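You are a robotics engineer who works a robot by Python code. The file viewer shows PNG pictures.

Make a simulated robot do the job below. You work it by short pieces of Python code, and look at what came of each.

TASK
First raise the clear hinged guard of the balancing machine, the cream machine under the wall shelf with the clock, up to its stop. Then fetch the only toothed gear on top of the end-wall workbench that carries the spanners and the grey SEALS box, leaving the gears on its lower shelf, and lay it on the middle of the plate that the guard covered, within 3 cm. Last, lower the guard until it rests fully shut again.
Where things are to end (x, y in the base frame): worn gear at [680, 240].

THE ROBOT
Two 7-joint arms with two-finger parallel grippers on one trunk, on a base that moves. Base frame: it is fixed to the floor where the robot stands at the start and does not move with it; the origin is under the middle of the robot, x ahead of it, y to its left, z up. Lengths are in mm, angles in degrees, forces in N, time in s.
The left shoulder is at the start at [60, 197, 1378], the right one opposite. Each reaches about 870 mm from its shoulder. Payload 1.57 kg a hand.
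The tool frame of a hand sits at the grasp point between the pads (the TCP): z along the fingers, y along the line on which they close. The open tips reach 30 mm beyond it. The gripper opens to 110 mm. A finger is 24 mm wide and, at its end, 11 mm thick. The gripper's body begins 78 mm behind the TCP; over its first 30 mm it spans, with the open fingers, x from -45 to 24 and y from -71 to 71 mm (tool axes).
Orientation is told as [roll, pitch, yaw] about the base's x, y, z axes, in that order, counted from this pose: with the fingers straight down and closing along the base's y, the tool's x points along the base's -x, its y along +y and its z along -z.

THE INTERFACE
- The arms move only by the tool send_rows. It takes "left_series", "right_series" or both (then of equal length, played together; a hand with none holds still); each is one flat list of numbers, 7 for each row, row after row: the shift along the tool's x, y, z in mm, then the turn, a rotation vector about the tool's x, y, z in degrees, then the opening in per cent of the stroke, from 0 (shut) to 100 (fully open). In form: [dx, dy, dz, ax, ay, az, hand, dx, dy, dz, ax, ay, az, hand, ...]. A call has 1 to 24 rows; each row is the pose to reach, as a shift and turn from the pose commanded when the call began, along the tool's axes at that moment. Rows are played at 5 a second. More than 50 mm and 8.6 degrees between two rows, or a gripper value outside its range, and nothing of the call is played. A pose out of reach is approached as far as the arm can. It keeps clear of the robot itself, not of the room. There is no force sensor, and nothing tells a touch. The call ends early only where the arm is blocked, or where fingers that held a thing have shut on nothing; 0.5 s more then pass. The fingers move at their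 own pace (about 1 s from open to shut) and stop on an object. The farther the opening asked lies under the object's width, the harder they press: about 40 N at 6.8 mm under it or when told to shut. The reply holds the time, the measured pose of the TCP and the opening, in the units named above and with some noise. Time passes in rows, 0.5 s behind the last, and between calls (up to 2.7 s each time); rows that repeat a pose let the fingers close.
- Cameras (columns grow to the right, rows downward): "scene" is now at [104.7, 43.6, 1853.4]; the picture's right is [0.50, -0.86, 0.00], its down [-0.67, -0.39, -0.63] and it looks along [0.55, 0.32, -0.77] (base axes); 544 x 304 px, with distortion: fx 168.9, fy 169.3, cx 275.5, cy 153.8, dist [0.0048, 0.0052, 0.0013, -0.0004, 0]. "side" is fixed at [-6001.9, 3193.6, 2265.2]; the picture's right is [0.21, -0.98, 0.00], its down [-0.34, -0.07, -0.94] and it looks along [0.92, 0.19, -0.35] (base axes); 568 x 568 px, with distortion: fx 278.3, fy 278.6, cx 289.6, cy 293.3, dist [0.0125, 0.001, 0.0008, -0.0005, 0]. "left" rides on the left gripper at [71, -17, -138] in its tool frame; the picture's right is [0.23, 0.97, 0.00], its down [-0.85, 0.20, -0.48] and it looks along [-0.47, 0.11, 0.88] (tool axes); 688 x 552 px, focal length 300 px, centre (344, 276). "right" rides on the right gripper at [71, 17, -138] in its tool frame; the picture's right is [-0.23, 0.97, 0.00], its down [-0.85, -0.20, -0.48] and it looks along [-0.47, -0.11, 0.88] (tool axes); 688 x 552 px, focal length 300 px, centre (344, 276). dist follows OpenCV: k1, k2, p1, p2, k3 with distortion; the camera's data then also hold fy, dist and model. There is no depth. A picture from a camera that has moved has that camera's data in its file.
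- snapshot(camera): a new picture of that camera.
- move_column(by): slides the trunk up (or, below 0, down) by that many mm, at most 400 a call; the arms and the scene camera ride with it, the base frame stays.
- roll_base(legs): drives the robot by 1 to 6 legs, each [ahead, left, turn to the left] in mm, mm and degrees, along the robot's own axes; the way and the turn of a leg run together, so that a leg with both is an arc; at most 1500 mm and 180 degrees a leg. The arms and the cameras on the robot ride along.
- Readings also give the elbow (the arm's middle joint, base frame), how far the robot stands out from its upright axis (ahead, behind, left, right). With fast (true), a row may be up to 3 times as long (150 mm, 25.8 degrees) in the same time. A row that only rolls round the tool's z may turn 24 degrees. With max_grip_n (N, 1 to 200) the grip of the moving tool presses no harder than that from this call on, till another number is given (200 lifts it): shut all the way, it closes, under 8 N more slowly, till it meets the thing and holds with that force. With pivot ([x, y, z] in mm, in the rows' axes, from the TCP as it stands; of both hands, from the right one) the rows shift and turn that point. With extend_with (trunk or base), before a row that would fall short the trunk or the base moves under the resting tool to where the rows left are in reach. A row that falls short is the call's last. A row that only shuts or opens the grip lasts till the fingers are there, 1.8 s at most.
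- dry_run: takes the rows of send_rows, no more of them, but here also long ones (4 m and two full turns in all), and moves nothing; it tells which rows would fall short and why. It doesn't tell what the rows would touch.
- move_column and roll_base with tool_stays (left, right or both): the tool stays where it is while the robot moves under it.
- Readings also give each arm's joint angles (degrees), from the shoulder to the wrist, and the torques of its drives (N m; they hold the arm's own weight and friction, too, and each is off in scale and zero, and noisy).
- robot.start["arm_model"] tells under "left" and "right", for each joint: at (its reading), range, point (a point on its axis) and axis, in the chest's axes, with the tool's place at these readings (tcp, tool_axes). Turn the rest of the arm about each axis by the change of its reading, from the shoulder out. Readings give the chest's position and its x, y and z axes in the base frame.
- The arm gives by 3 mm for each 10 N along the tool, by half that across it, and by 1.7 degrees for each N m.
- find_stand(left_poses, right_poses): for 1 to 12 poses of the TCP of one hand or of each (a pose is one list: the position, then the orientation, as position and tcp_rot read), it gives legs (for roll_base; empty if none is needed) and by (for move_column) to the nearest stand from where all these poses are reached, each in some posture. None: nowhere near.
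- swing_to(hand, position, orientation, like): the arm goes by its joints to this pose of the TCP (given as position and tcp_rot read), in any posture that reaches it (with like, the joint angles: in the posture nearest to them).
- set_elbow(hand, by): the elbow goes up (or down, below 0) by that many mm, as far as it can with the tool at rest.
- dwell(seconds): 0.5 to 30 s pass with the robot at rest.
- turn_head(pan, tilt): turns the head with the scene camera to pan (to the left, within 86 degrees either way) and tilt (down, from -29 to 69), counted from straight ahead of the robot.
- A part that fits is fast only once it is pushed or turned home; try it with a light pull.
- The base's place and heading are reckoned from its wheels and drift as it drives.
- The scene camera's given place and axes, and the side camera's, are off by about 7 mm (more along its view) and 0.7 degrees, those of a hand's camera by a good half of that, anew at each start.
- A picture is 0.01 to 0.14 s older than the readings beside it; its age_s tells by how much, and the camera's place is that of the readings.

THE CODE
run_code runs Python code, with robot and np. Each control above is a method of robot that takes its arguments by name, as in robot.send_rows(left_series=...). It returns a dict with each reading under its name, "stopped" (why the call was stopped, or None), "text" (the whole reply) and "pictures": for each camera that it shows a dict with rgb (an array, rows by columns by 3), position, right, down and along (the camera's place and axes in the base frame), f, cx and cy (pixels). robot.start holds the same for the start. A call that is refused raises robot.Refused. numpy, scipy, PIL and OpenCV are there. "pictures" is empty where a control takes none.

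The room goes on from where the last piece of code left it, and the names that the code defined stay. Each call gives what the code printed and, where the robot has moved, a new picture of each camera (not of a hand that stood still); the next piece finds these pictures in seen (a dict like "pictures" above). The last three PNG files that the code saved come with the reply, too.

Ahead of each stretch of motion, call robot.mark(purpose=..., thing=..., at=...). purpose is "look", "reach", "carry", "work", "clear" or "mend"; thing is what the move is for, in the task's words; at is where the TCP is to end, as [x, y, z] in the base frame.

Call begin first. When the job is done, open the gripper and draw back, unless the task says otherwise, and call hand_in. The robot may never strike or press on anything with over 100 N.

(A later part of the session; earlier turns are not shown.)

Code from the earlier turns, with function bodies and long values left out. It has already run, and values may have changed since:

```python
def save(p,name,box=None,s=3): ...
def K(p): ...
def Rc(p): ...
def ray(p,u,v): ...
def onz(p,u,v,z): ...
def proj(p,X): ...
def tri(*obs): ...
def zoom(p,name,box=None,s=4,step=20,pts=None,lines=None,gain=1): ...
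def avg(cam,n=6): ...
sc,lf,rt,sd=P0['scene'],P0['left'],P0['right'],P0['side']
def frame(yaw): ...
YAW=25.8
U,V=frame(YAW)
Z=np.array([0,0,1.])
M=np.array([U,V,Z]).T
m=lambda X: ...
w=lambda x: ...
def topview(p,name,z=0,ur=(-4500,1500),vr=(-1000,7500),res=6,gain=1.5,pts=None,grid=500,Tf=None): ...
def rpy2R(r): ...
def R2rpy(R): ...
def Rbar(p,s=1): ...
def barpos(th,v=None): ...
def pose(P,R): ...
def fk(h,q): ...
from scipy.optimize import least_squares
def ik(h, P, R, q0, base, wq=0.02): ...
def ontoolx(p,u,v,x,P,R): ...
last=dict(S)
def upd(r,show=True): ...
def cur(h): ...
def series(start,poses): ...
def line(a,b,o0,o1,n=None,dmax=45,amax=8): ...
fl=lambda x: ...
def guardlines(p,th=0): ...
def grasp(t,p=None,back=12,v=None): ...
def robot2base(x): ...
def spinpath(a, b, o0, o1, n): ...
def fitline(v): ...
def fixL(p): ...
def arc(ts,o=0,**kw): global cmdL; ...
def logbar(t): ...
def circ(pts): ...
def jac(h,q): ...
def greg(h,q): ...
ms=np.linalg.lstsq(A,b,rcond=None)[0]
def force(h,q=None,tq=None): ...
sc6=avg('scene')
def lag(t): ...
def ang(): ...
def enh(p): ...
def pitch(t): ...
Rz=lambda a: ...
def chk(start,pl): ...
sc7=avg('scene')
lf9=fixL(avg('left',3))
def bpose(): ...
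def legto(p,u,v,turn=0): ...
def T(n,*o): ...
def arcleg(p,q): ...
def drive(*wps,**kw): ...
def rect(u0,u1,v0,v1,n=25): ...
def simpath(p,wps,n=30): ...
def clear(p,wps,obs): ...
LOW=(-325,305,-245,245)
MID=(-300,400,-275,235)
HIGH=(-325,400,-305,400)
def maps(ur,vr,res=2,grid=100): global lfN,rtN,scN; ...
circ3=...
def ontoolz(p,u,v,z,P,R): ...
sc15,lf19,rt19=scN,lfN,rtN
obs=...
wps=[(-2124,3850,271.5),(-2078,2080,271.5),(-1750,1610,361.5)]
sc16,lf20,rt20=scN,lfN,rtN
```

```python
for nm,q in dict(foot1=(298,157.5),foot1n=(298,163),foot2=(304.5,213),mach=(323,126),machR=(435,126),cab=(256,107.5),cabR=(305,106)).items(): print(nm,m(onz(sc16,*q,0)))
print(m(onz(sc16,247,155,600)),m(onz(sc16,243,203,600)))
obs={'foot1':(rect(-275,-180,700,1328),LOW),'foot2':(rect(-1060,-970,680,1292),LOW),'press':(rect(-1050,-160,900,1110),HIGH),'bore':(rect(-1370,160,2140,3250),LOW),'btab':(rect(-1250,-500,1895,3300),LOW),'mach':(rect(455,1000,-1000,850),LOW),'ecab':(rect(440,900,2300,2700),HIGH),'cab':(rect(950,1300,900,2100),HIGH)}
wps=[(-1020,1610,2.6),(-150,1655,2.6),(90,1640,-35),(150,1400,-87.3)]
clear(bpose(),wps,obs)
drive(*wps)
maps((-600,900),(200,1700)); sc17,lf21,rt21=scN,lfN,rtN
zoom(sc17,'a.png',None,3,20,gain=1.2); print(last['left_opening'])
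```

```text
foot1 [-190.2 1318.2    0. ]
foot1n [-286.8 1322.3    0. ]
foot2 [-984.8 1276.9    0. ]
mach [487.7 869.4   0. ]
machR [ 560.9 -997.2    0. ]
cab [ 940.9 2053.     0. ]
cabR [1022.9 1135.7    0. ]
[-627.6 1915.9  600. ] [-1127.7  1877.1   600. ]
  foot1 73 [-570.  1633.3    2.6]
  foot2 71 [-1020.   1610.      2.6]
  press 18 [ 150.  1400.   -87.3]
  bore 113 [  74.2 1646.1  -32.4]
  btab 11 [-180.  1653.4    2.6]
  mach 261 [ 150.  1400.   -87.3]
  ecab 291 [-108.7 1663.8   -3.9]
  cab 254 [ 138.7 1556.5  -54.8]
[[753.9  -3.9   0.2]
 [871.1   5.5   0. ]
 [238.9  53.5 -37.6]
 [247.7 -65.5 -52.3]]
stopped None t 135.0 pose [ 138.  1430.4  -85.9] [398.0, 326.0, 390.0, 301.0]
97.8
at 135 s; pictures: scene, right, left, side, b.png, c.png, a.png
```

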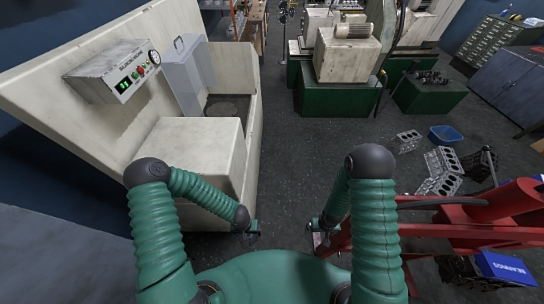

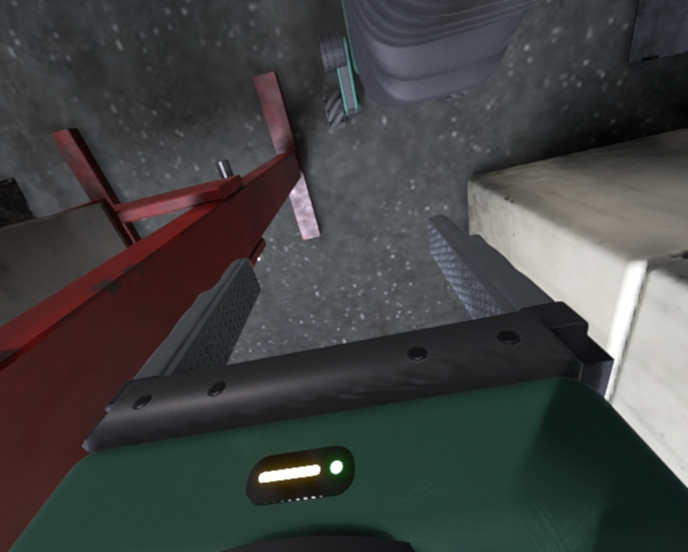

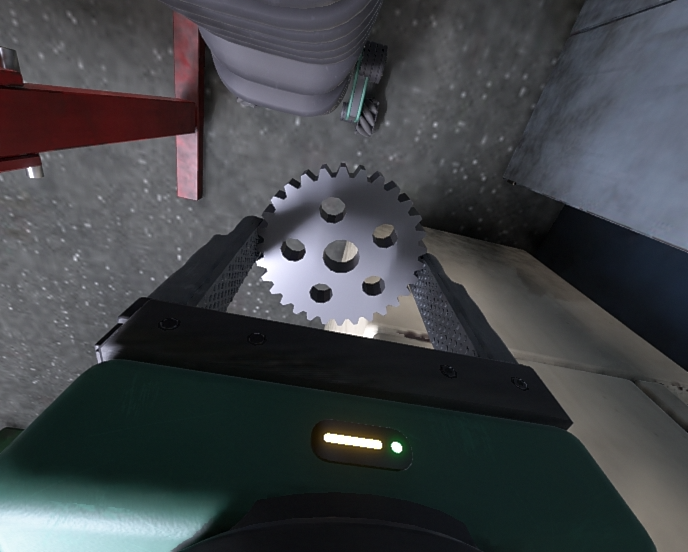

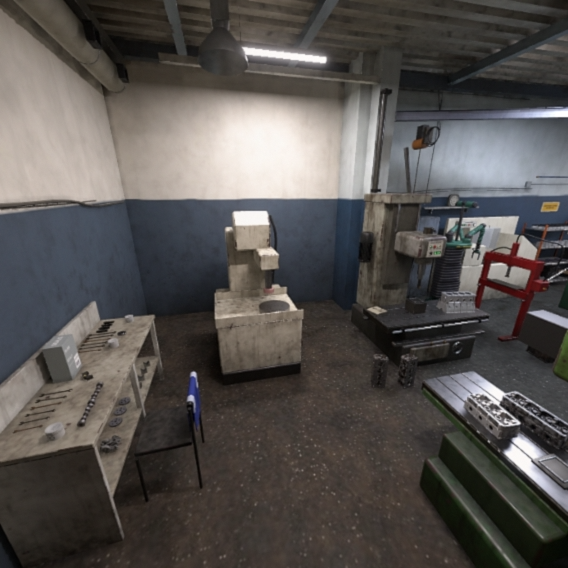

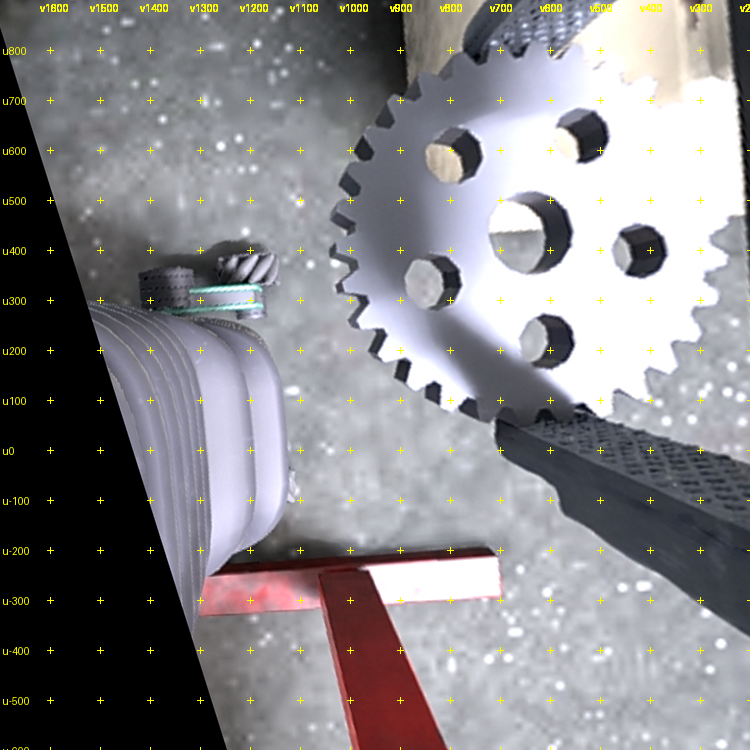

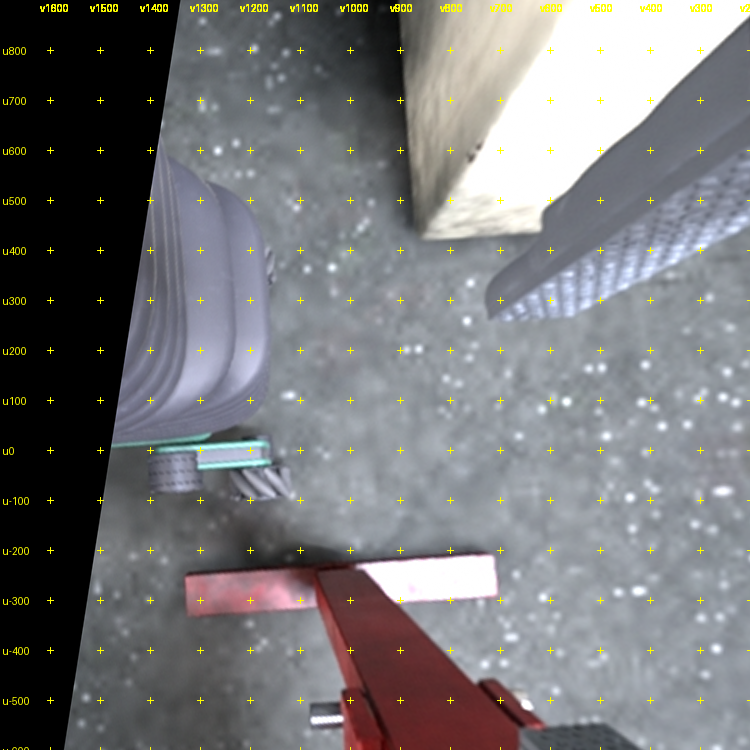

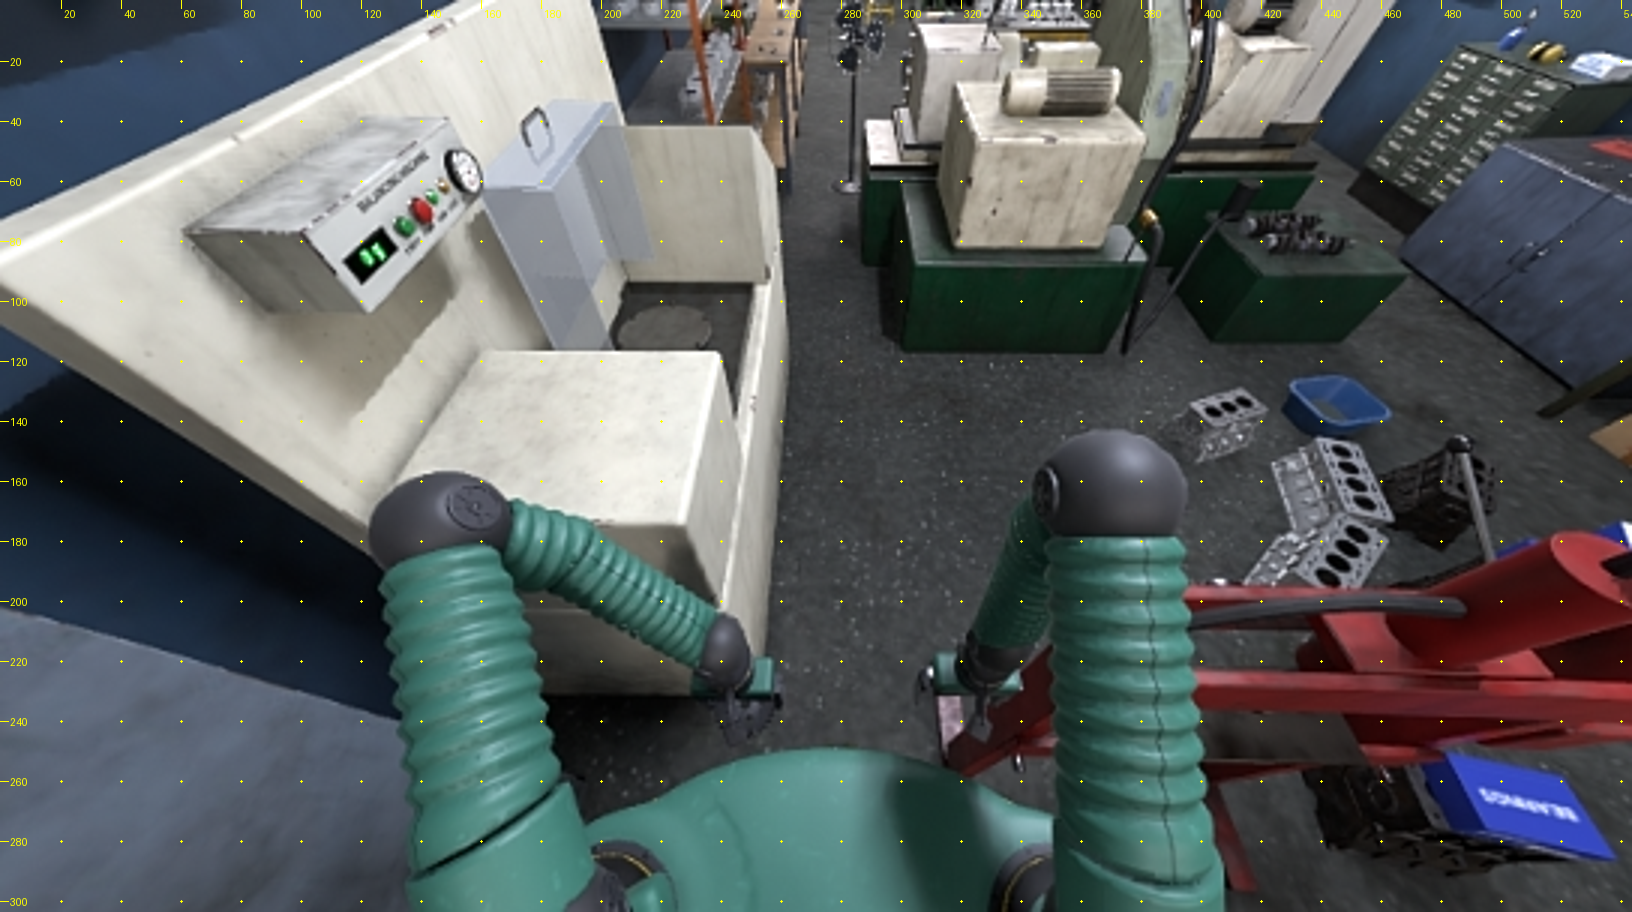

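```python
M0=M.copy(); O=np.zeros(3)
def anchor(dyaw,seen_uv,true_uv):
    # the point now seen at seen_uv (present map) is true_uv; the room appears turned by dyaw
    global YAW,U,V,M,O
    X=w([seen_uv[0],seen_uv[1],0]); YAW+=dyaw; U,V=frame(YAW); M=np.array([U,V,Z]).T
    O=X-M@np.array([true_uv[0],true_uv[1],0.])
m=lambda X:(np.array(X,float)-O)@M
w=lambda x:M@np.array(x,float)+O
mv=lambda d:np.array(d,float)@M
_tv=topview
def topview(p,name,**kw):
    q=dict(p);q['position']=np.array(p['position'])-O;_tv(q,name,**kw)
def force(h):
    q=last[h+'_joint angles']; tq=last[h+'_joint torques']
    pts,axs,tcp=jac(h,q);J=np.array([np.cross(axs[i],tcp-pts[i]) for i in range(7)])
    F=np.linalg.lstsq(J,np.array(tq)-greg(h,q)@ms,rcond=None)[0]
    return mv(np.array(last['chest axes']).T@F)
anchor(3.8,(424,858),(418,818)); print(bpose())
print('plate',m(onz(sc17,221,109.5,915)),'bar',m(onz(sc17,177,40,1531)),'green',m(onz(sc17,300.5,117,0)),m(onz(sc17,368,117,0)))
b=w([100,250,0]); base=(b[0],b[1],YAW-90,1487)
q=np.array(last['left_joint angles'])
for nm,P,R in [('carry',w([240,-65,1108]),rpy2R([0,0,YAW-90])),('mid',w([480,-75,1080]),rpy2R([0,0,YAW-20])),('place',w([717,-86,946]),rpy2R([0,0,YAW+20])),('up',w([640,-86,1150]),Rbar(85,-1)@Rz(50)),('up',w([600,-86,1400]),Rbar(65,-1)@Rz(25)),('up',w([700,-86,1545]),Rbar(48,-1))]+[(t,*grasp(t)) for t in (86,70,60,50,40,30,20,10,0)]:
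    q,e,pts=ik('left',P,R,q,base); print(nm,q,round(e,1),'el',m(pts[3]),'wr',m(pts[5]))
obs={'foot1':(rect(-300,-213,715,1335),LOW),'press':(rect(-1080,-205,930,1100),MID),'mach':(rect(415,1000,-1000,820),LOW),'box':(rect(430,1000,350,825),MID)}
wps=[(108,1180,-90),(98,250,-90)]; clear(bpose(),wps,obs)
```

```text
[ 170.6 1408.1  -89.7]
plate [713.8 -74.5 915. ] bar [ 837.7   -9.5 1531. ] green [ -261.4 -1066.2     0. ] [-1456.8 -1074.2     0. ]
carry [ 29.1  62.6  39.2 136.1  72.7 -35.9 -77.4] 0.0 el [ 416.2  -69.5 1607.7] wr [ 239.9  -65.  1351. ]
mid [ 61.5  62.3  27.6 121.5  88.4 -24.3 -66.1] 0.0 el [ 542.    40.5 1605.4] wr [ 479.9  -75.1 1323. ]
place [ 76.2 101.9  41.   52.5 114.  -44.8 -98.4] 0.0 el [ 579.9   99.1 1398.5] wr [ 717.   -86.1 1189. ]
up [ 79.3  59.8  38.4 103.9 113.3 -38.8 -49.2] 0.0 el [ 568.8  119.1 1620.9] wr [ 618.8  -86.1 1392.1]
up [ 79.8  13.   48.4 120.6 134.9 -45.5 -27.3] 0.0 el [ 381.9  151.1 1785.8] wr [ 497.3  -86.1 1620.2]
up [ 81.3   7.7  44.1 103.7 130.9 -52.4 -14. ] 0.0 el [ 357.6  159.2 1792.8] wr [ 537.4  -86.1 1725.6]
86 [ 76.6  25.9  33.2  89.  105.7 -45.6  -6. ] 0.0 el [ 448.7  136.9 1755. ] wr [ 652.7  -86.1 1679.5]
70 [ 73.3  11.4  37.  113.6 108.4 -46.2   9.5] 0.0 el [ 374.5  147.6 1787.4] wr [ 529.2  -86.1 1651.4]
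60 [ 70.8   7.8  40.5 122.5 116.2 -46.2  13. ] 0.0 el [ 352.7  149.2 1792.5] wr [ 474.8  -86.1 1629.1]
50 [ 66.9   9.6  43.4 129.8 118.8 -45.1  21.1] 0.0 el [ 356.5  141.  1790.5] wr [ 432.3  -86.1 1591.3]
40 [ 58.3  18.3  42.7 135.9 109.5 -45.2  40.6] 0.0 el [ 386.5  109.  1775.4] wr [ 391.2  -86.  1532.6]
30 [ 47.   33.9  38.3 138.4  92.8 -49.6  65.7] 0.0 el [ 423.7   43.6 1731.1] wr [ 351.6  -86.  1457.3]
20 [ 35.2  54.   31.9 134.5  78.  -59.   86.9] 0.0 el [ 435.   -37.2 1647.3] wr [ 310.5  -86.  1366. ]
10 [ 23.6  74.7  25.1 122.1  71.6 -68.3  98.7] 0.0 el [ 404.9  -95.3 1539.8] wr [ 270.7  -86.  1258.9]
0 [ 15.8  93.9  20.5 102.7  70.5 -72.5 100.6] 0.0 el [ 367.2 -106.6 1435. ] wr [ 249.   -86.  1147.6]
  foot1 68 [ 99.7 410.3 -90. ]
  press 32 [102.1 634.8 -90. ]
  mach 63 [ 107.3 1115.9  -90. ]
  box 71 [ 125.4 1242.9  -89.9]
at 135 s; pictures: none, as the robot has not moved
```

```python
robot.mark(purpose='carry',thing='toothed gear',at=fl(w([717,-86,946])))
drive((110,1170,-90),(100,250,-90))
upd(robot.turn_head(pan=55,tilt=52),False)
maps((-300,1000),(-700,600)); sc18,lf22,rt22=scN,lfN,rtN
zoom(sc18,'a.png',None,3,20,gain=1.1,lines=guardlines(sc18,86.3)+[proj(sc18,circ3([717,-86],150,915))]); print(last['left_opening'])
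```

```text
[[238.  -61.2  -0.3]
 [920.  -10.    0. ]]
stopped None t 141.3 pose [ 97.2 266.3 -90.4] [396.0, 327.0, 391.0, 306.0]
97.8
at 143 s; pictures: scene, right, left, side, b.png, c.png, a.png
```

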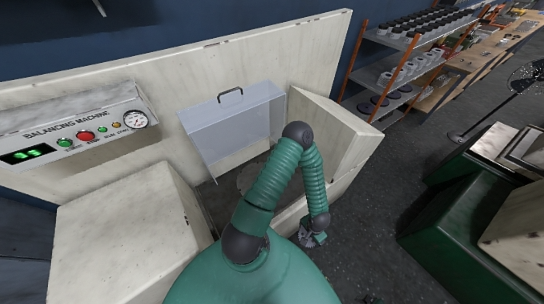

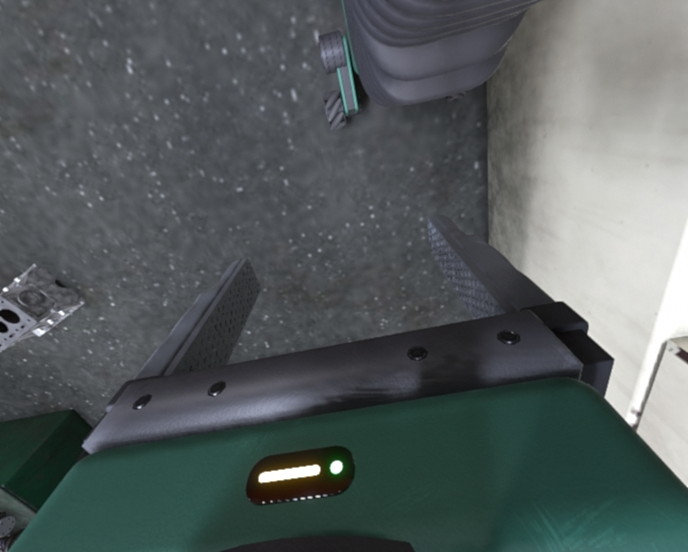

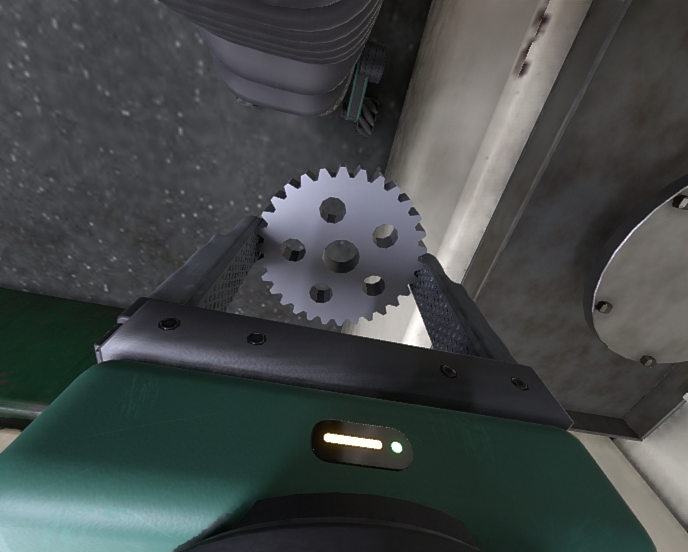

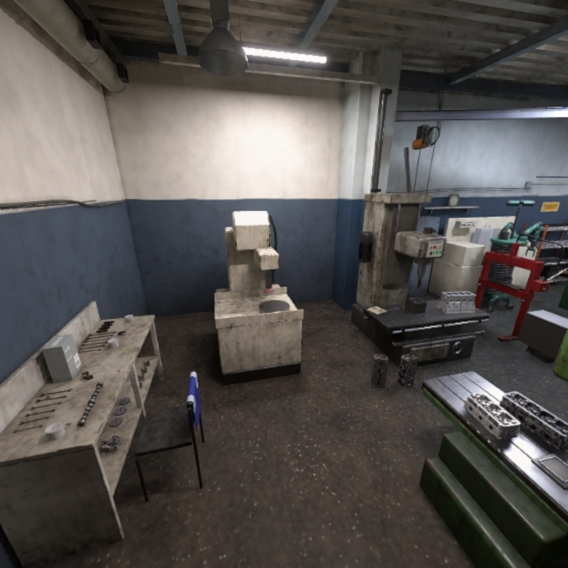

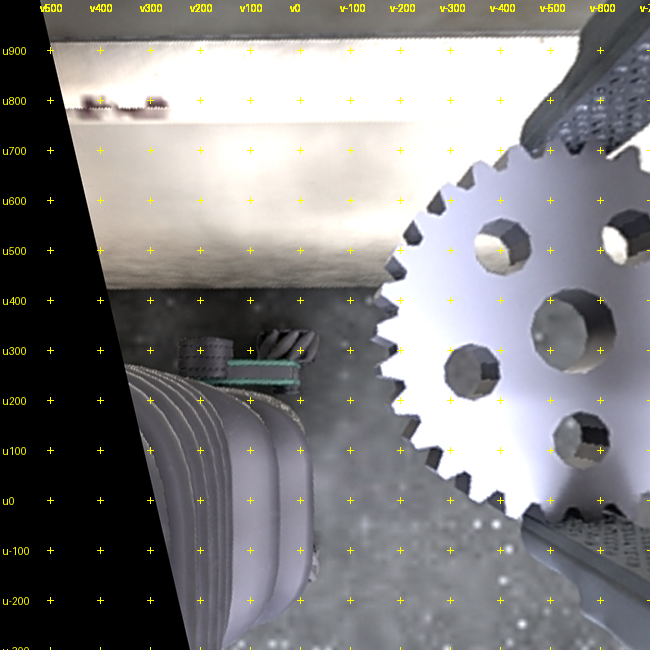

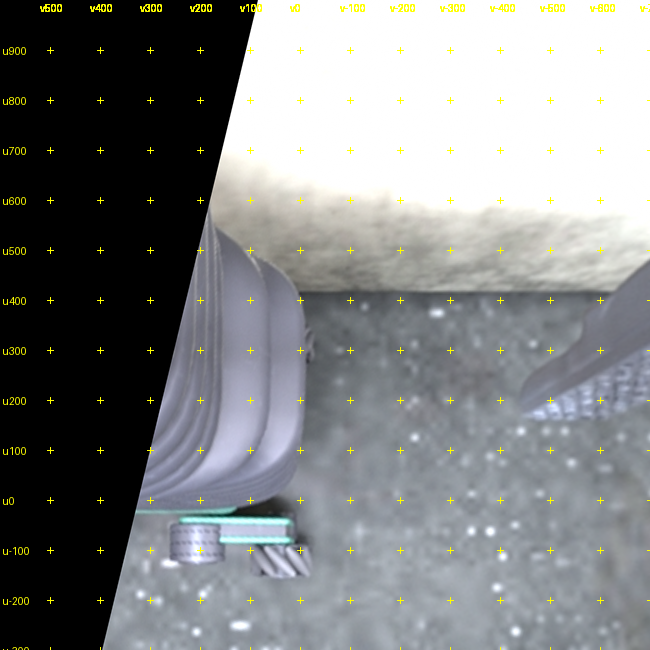

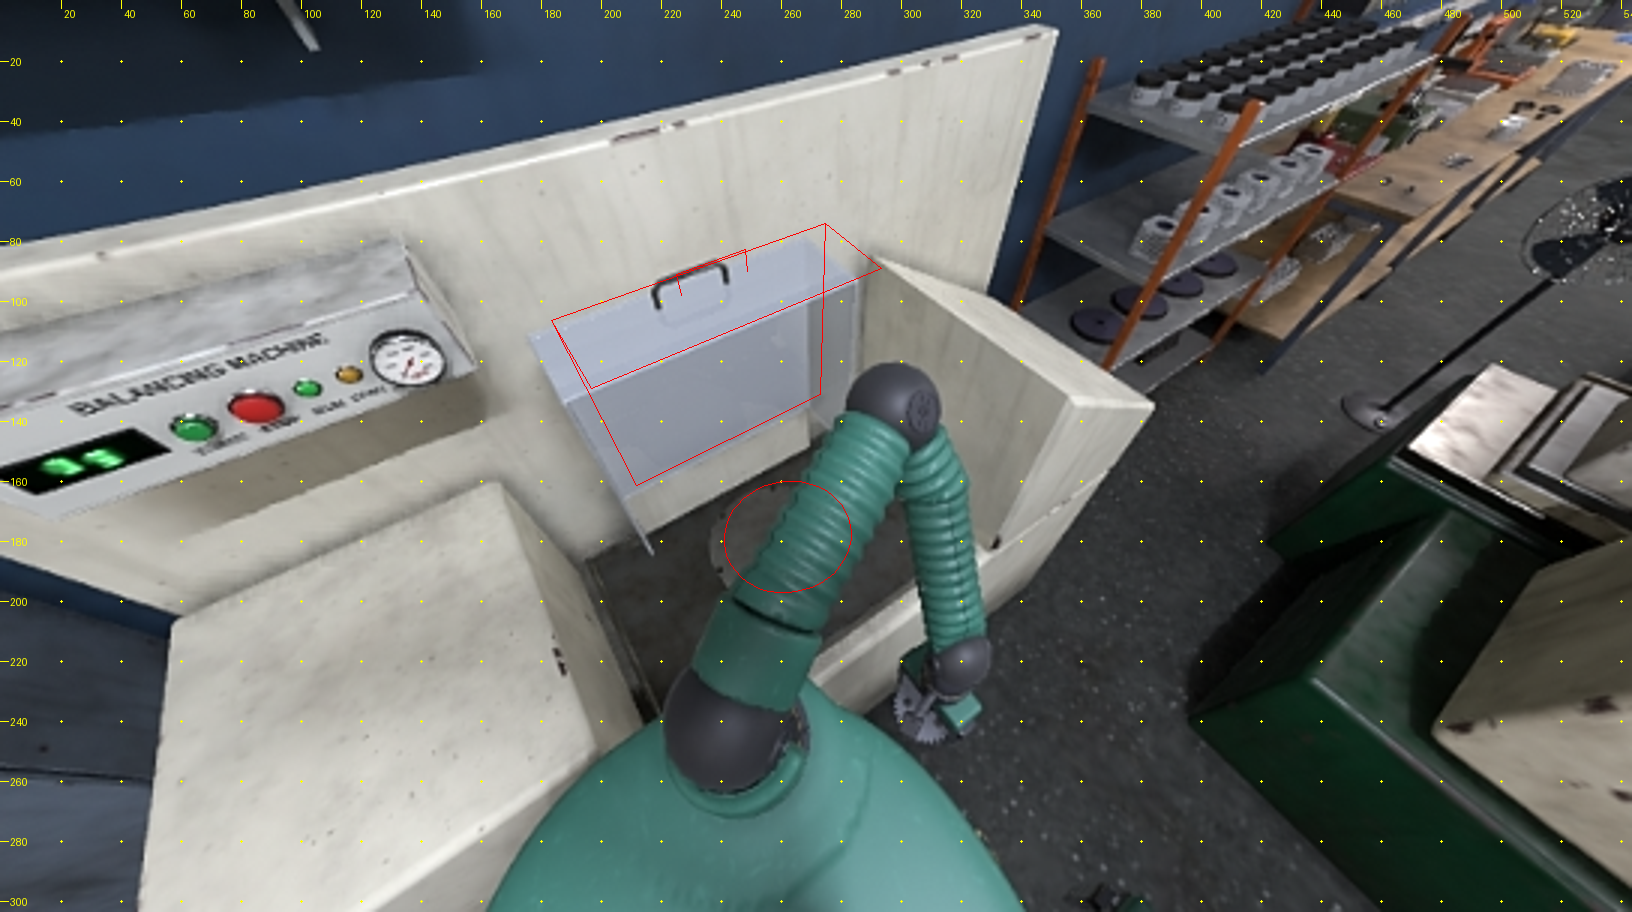

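```python
F=[((236.7,100.5),(219,101.5),1495),((260.3,96.5),(242,93.5),1495),((338.5,208.5),(331.5,180.5),830),((179,198.5),(186,220),1160),((242,47),(212,44),1680),((45.5,265),None,0),((185,141),(165,160.5),1160),((102,155),(56,207),1160),((418.5,177),(384,135),1100)]
A=[];B=[]
for a_,b_,z in F:
    if b_ is None: continue
    A.append((onz(sc7,*a_,z)@M0)[:2]);B.append(m(onz(sc18,*b_,z))[:2]); print(A[-1],B[-1]-A[-1])
for q in [(604,307),(648,361),(682,201)]: print('bolt',m(onz(lf22,*q,920)))
print('old bolts',[ (onz(sc6,*q,920)@M0) for q in [(256,200),(242.3,186.3),(276.7,194.5),(282,177),(268.5,166),(249,170.5)]], onz(lf9,503,323,920)@M0,onz(lf9,577,358,920)@M0)
print('chip',m(onz(lf22,523,70,805)),onz(lf9,488,156,805)@M0,onz(fixL(lf),299,190,805)@M0)
d=m(onz(lf22,594,0,810))-m(onz(lf22,459,283,810)); print('tray yaw',np.degrees(np.arctan2(d[1],d[0]))-90)
d=(onz(lf9,664,90,810)-onz(lf9,395,256,810))@M0; print('old tray yaw',np.degrees(np.arctan2(d[1],d[0]))-90)
zoom(lf22,'a.png',(420,0,688,450),3,20,gain=1.4)
```

```text
[853.3 -29.5] [10.9 41.9]
[ 857.1 -147. ] [ 2.9 41.6]
[ 428.2 -555.2] [ 4.6 35.4]
[595.4 351.5] [ 5.5 33.4]
[ 974.6 -101.5] [13.3 38.2]
[1009.2  348.7] [ 1.1 30.9]
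[1018.2  822.3] [ 4.3 39.2]
[ 401.3 -977.7] [ 6.2 54.3]
bolt [ 606.8 -118.3  920. ]
bolt [ 730.5 -188.4  920. ]
bolt [601.4  24.1 920. ]
old bolts [array([595. , -20.5, 920. ]), array([718.3,  51.6, 920. ]), array([ 596.5, -161.3,  920. ]), array([ 717.2, -234.5,  920. ]), array([ 836.7, -163.7,  920. ]), array([835.3, -14.8, 920. ])] [597.1 -13.3 920. ] [719.1  56.9 920. ]
chip [425.2 116.9 805. ] [419.8  80.4 805. ] [422.   90.5 805. ]
tray yaw 0.1240136991199563
old tray yaw 2.6963402483382737
at 143 s; pictures: a.png
```

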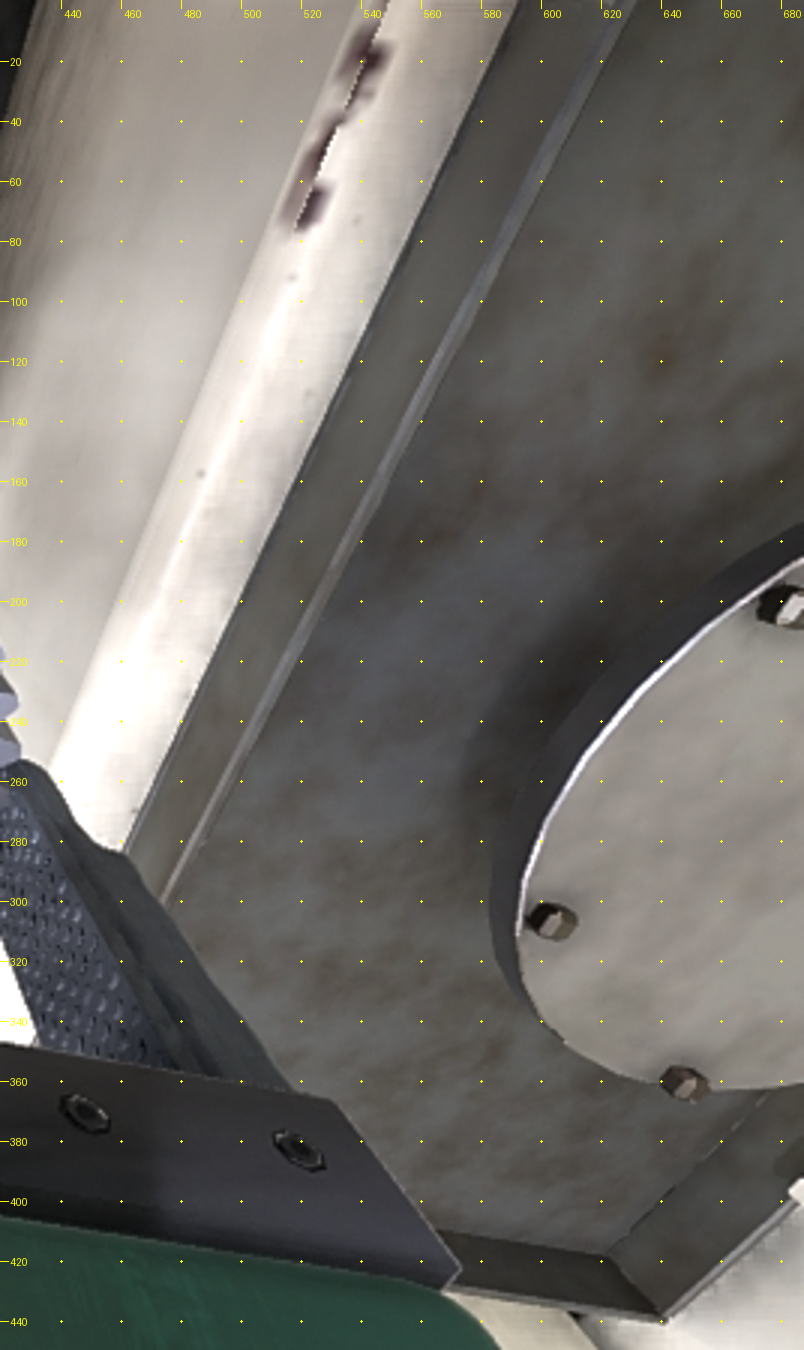

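```python
anchor(0.1,(723,-47),(717,-86)); print(bpose())
hd=last['robot x, y, heading'][2]
cmdL=(robot2base([315,140,1108]),rpy2R([0,0,hd])); print(m(cmdL[0]),m(cur('left')[0]),last['left_tcp_rot'],hd)
tgt=w([717,-87,985]); yawP=YAW+10; n=17; pl=[]
def ease(s,a=0.2):
    k=1/(1-a)
    return k*s*s/(2*a) if s<a else (1-k*(1-s)**2/(2*a) if s>1-a else k*(s-a/2))
for s in np.arange(1,n+1)/n:
    sh=ease(s); sv=ease(np.clip((s-0.3)/0.7,0,1),0.35)
    pl.append((cmdL[0]+(tgt-cmdL[0])*np.array([sh,sh,sv]),rpy2R([0,0,hd+(yawP-hd)*sh]),70))
chk(cmdL,pl); d=robot.dry_run(left_series=series(cmdL,pl+[(tgt-[0,0,55],pl[-1][1],70)]))['text'];print(d)
if d.startswith('every'):
    robot.mark(purpose='carry',thing='toothed gear',at=fl(w([717,-87,945])))
    r=upd(robot.send_rows(left_series=series(cmdL,pl))); cmdL=pl[-1][:2]; print(force('left'))
    lf23=fixL(avg('left',4)); sc19=avg('scene',4)
    zoom(lf23,'a.png',None,2,20,gain=1.4,lines=[proj(lf23,circ3([717,-87],150,915))])
```

```text
[ 91.7 228.7 -90.5]
[ 229.   -87.5 1108. ] [ 229.2  -84.6 1106.6] [-0.1, -0.2, -60.6] -60.8
max step 39.25086532394813 7.389705882352955 17
every row is in reach
stopped: None t 146.8 base [1.7, 319.1, -60.8] out [394.0, 327.0, 678.0, 306.0] trunk [-984.0, 6.0]
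  left m [717.2 -82.5 983.8] [-0.4, -0.1, 39.9] open 97.8 q [79.4, 89.6, 31.8, 67.6, 122.0, -37.9, -107.2] tq [-0.65, -21.62, 7.25, -3.87, 0.05, -0.08, -0.06]
  right m [-109.9  -88.8 1109.4] [-0.2, 0.1, -60.8] open 110.2 q [0.2, 49.1, -1.2, 137.3, -8.0, -6.5, 7.1] tq [0.01, -10.16, -0.82, -0.49, 0.07, -0.1, 0.09]
[-0.9 -1.9  5.9]
at 147 s; pictures: scene, left, side, a.png
```

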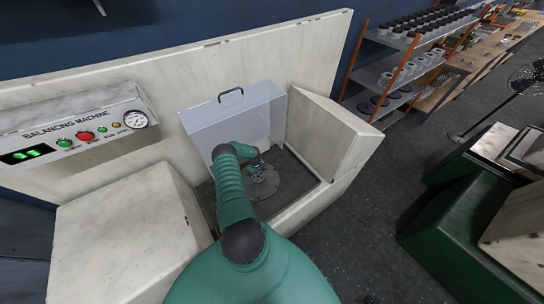

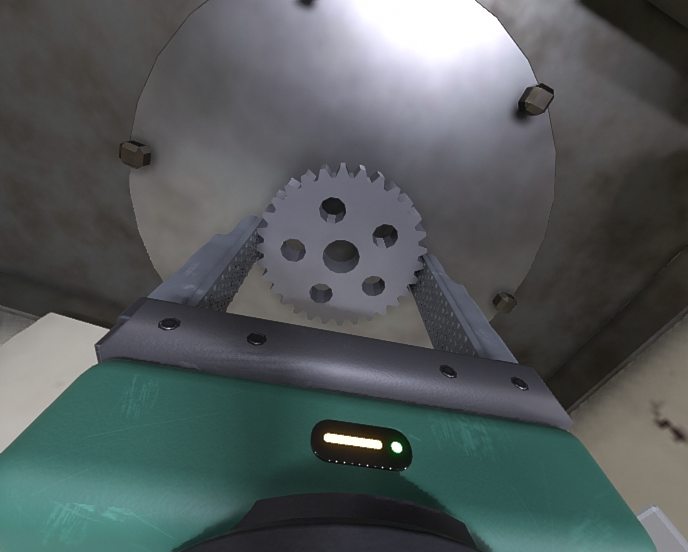

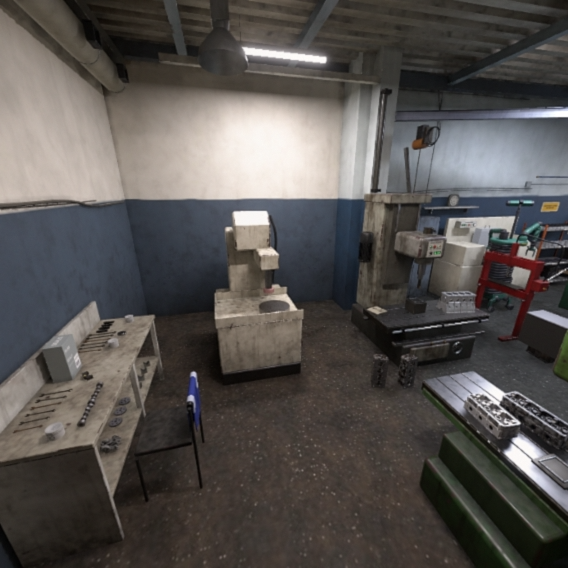

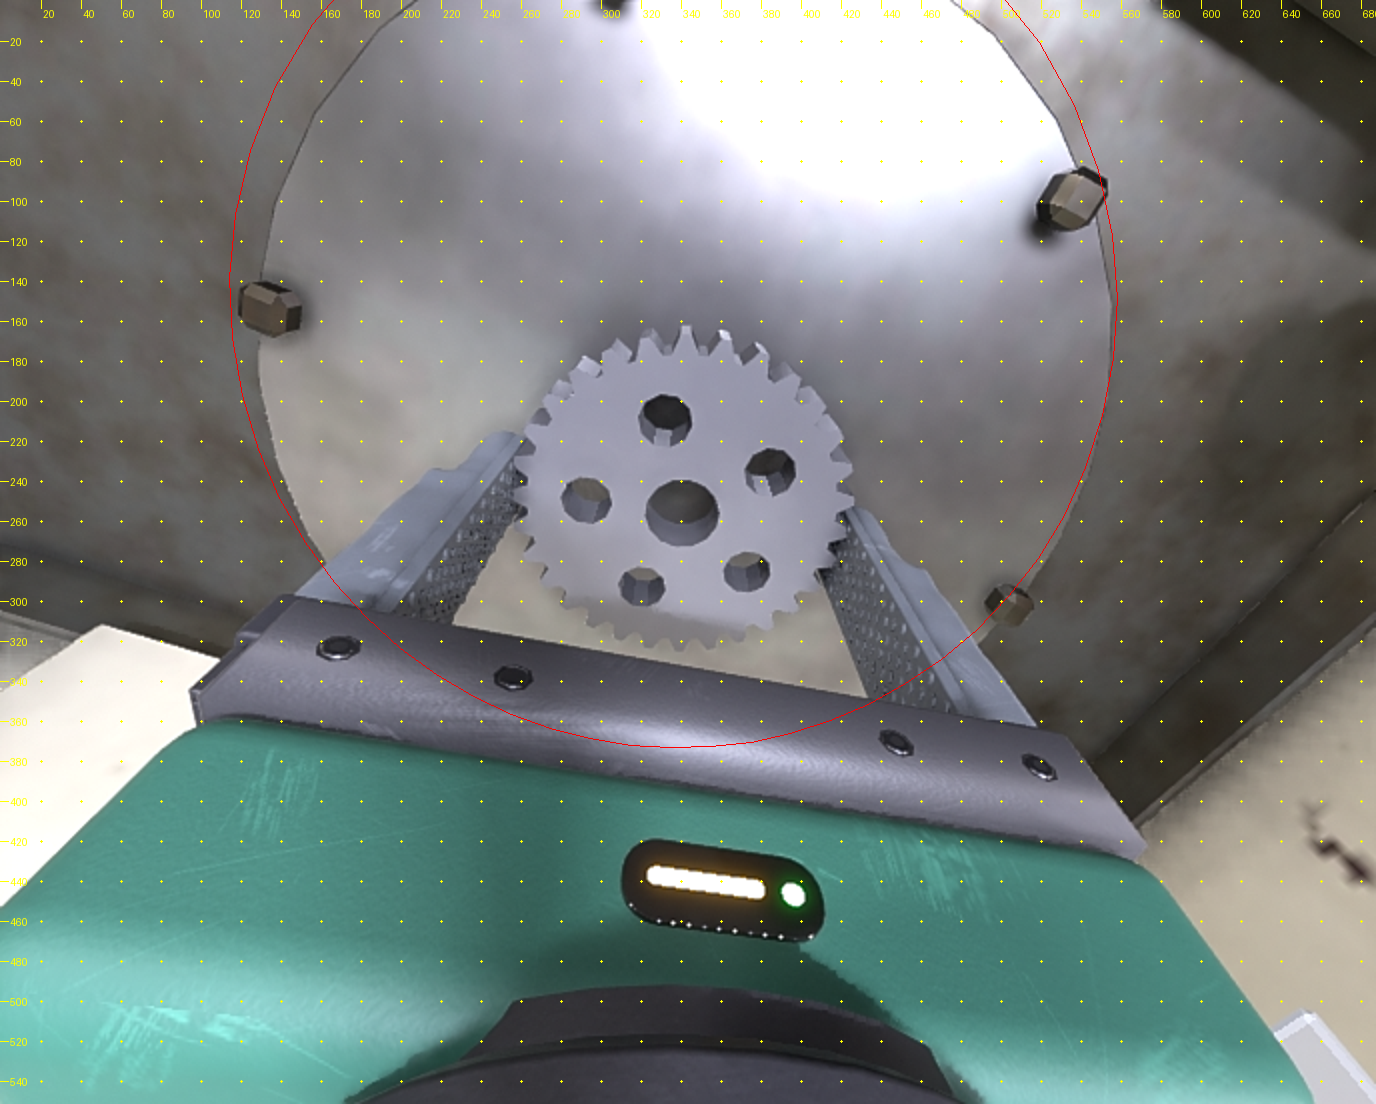

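```python
rim=[(lf23,q) for q in [(189,17),(156,57),(136.5,102),(128.5,190),(134,225),(146,257),(162,281),(496,17),(528,59),(555,152),(553,195),(545,236),(528,277),(489,319)]]+[(lf22,q) for q in [(685,185),(657,207),(632,230),(614,251),(601,272),(594,292),(592,312),(596,330),(607,346),(625,357),(670,362.5)]]
def res(x): return [np.linalg.norm(m(onz(p,*q,x[2]))[:2]-x[:2])-x[3] for p,q in rim]
s_=least_squares(res,[717,-87,915,150]); PL=s_.x; print(PL,s_.fun)
T('bolt',(lf23,535.5,99),(lf22,682,201)); T('bolt',(lf23,134,154),(lf22,648,361))
P,R=cur('left'); gc=ontoolz(lf23,340.5,256.5,17,P,R); print(gc,m(P+R@gc))
```

```text
[725.8 -80.9 909.7 153. ] [-3.  -2.2 -2.2 -1.9 -0.5  0.  -1.8 -0.5 -0.1 -0.2 -0.5  0.9  2.9 -1.3
 -0.7 -2.1 -1.1  0.4  1.5  1.2  1.1  1.3  2.2  3.   3.5]
bolt [600.1 -12.1 917.9] [2.9 2.9]
bolt [ 725.7 -225.7  918. ] [2.5 2.5]
[-1.   0.1 17. ] [718.2 -82.3 966.8]
at 147 s; pictures: none, as the robot has not moved
```

```python
P0_=cmdL[0]; Rp=cmdL[1]
pl=[(P0_+M@np.array(d,float),Rp,70) for d in [(3,-1,-14),(4.5,-1.5,-27),(4.5,-1.5,-36),(4.5,-1.5,-42),(4.5,-1.5,-47)]]
r=upd(robot.send_rows(left_series=series(cmdL,pl))); cmdL=pl[-1][:2]; print(m(cmdL[0]),force('left'))
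lf24=fixL(avg('left',4)); zoom(lf24,'a.png',(80,0,620,400),2.5,20,gain=1.4)
```

```text
stopped: None t 148.2 base [1.7, 319.1, -60.8] out [391.0, 326.0, 685.0, 306.0] trunk [-984.0, 6.0]
  left m [723.6 -84.5 949.3] [-0.1, -0.1, 40.0] open 97.8 q [77.3, 98.7, 34.1, 54.2, 122.6, -41.1, -112.9] tq [-1.31, -6.53, -0.11, 0.36, 0.06, -0.05, 0.26]
  right m [-113.7  -88.  1109.1] [0.0, 0.0, -60.7] open 110.2 q [-0.4, 49.3, -1.2, 137.1, -7.8, -6.4, 7.3] tq [-0.32, -10.42, -0.64, -0.76, 0.03, 0.0, 0.04]
[721.5 -88.5 938. ] [ -0.2  -1.  -27.6]
at 148 s; pictures: scene, right, left, side, a.png
```

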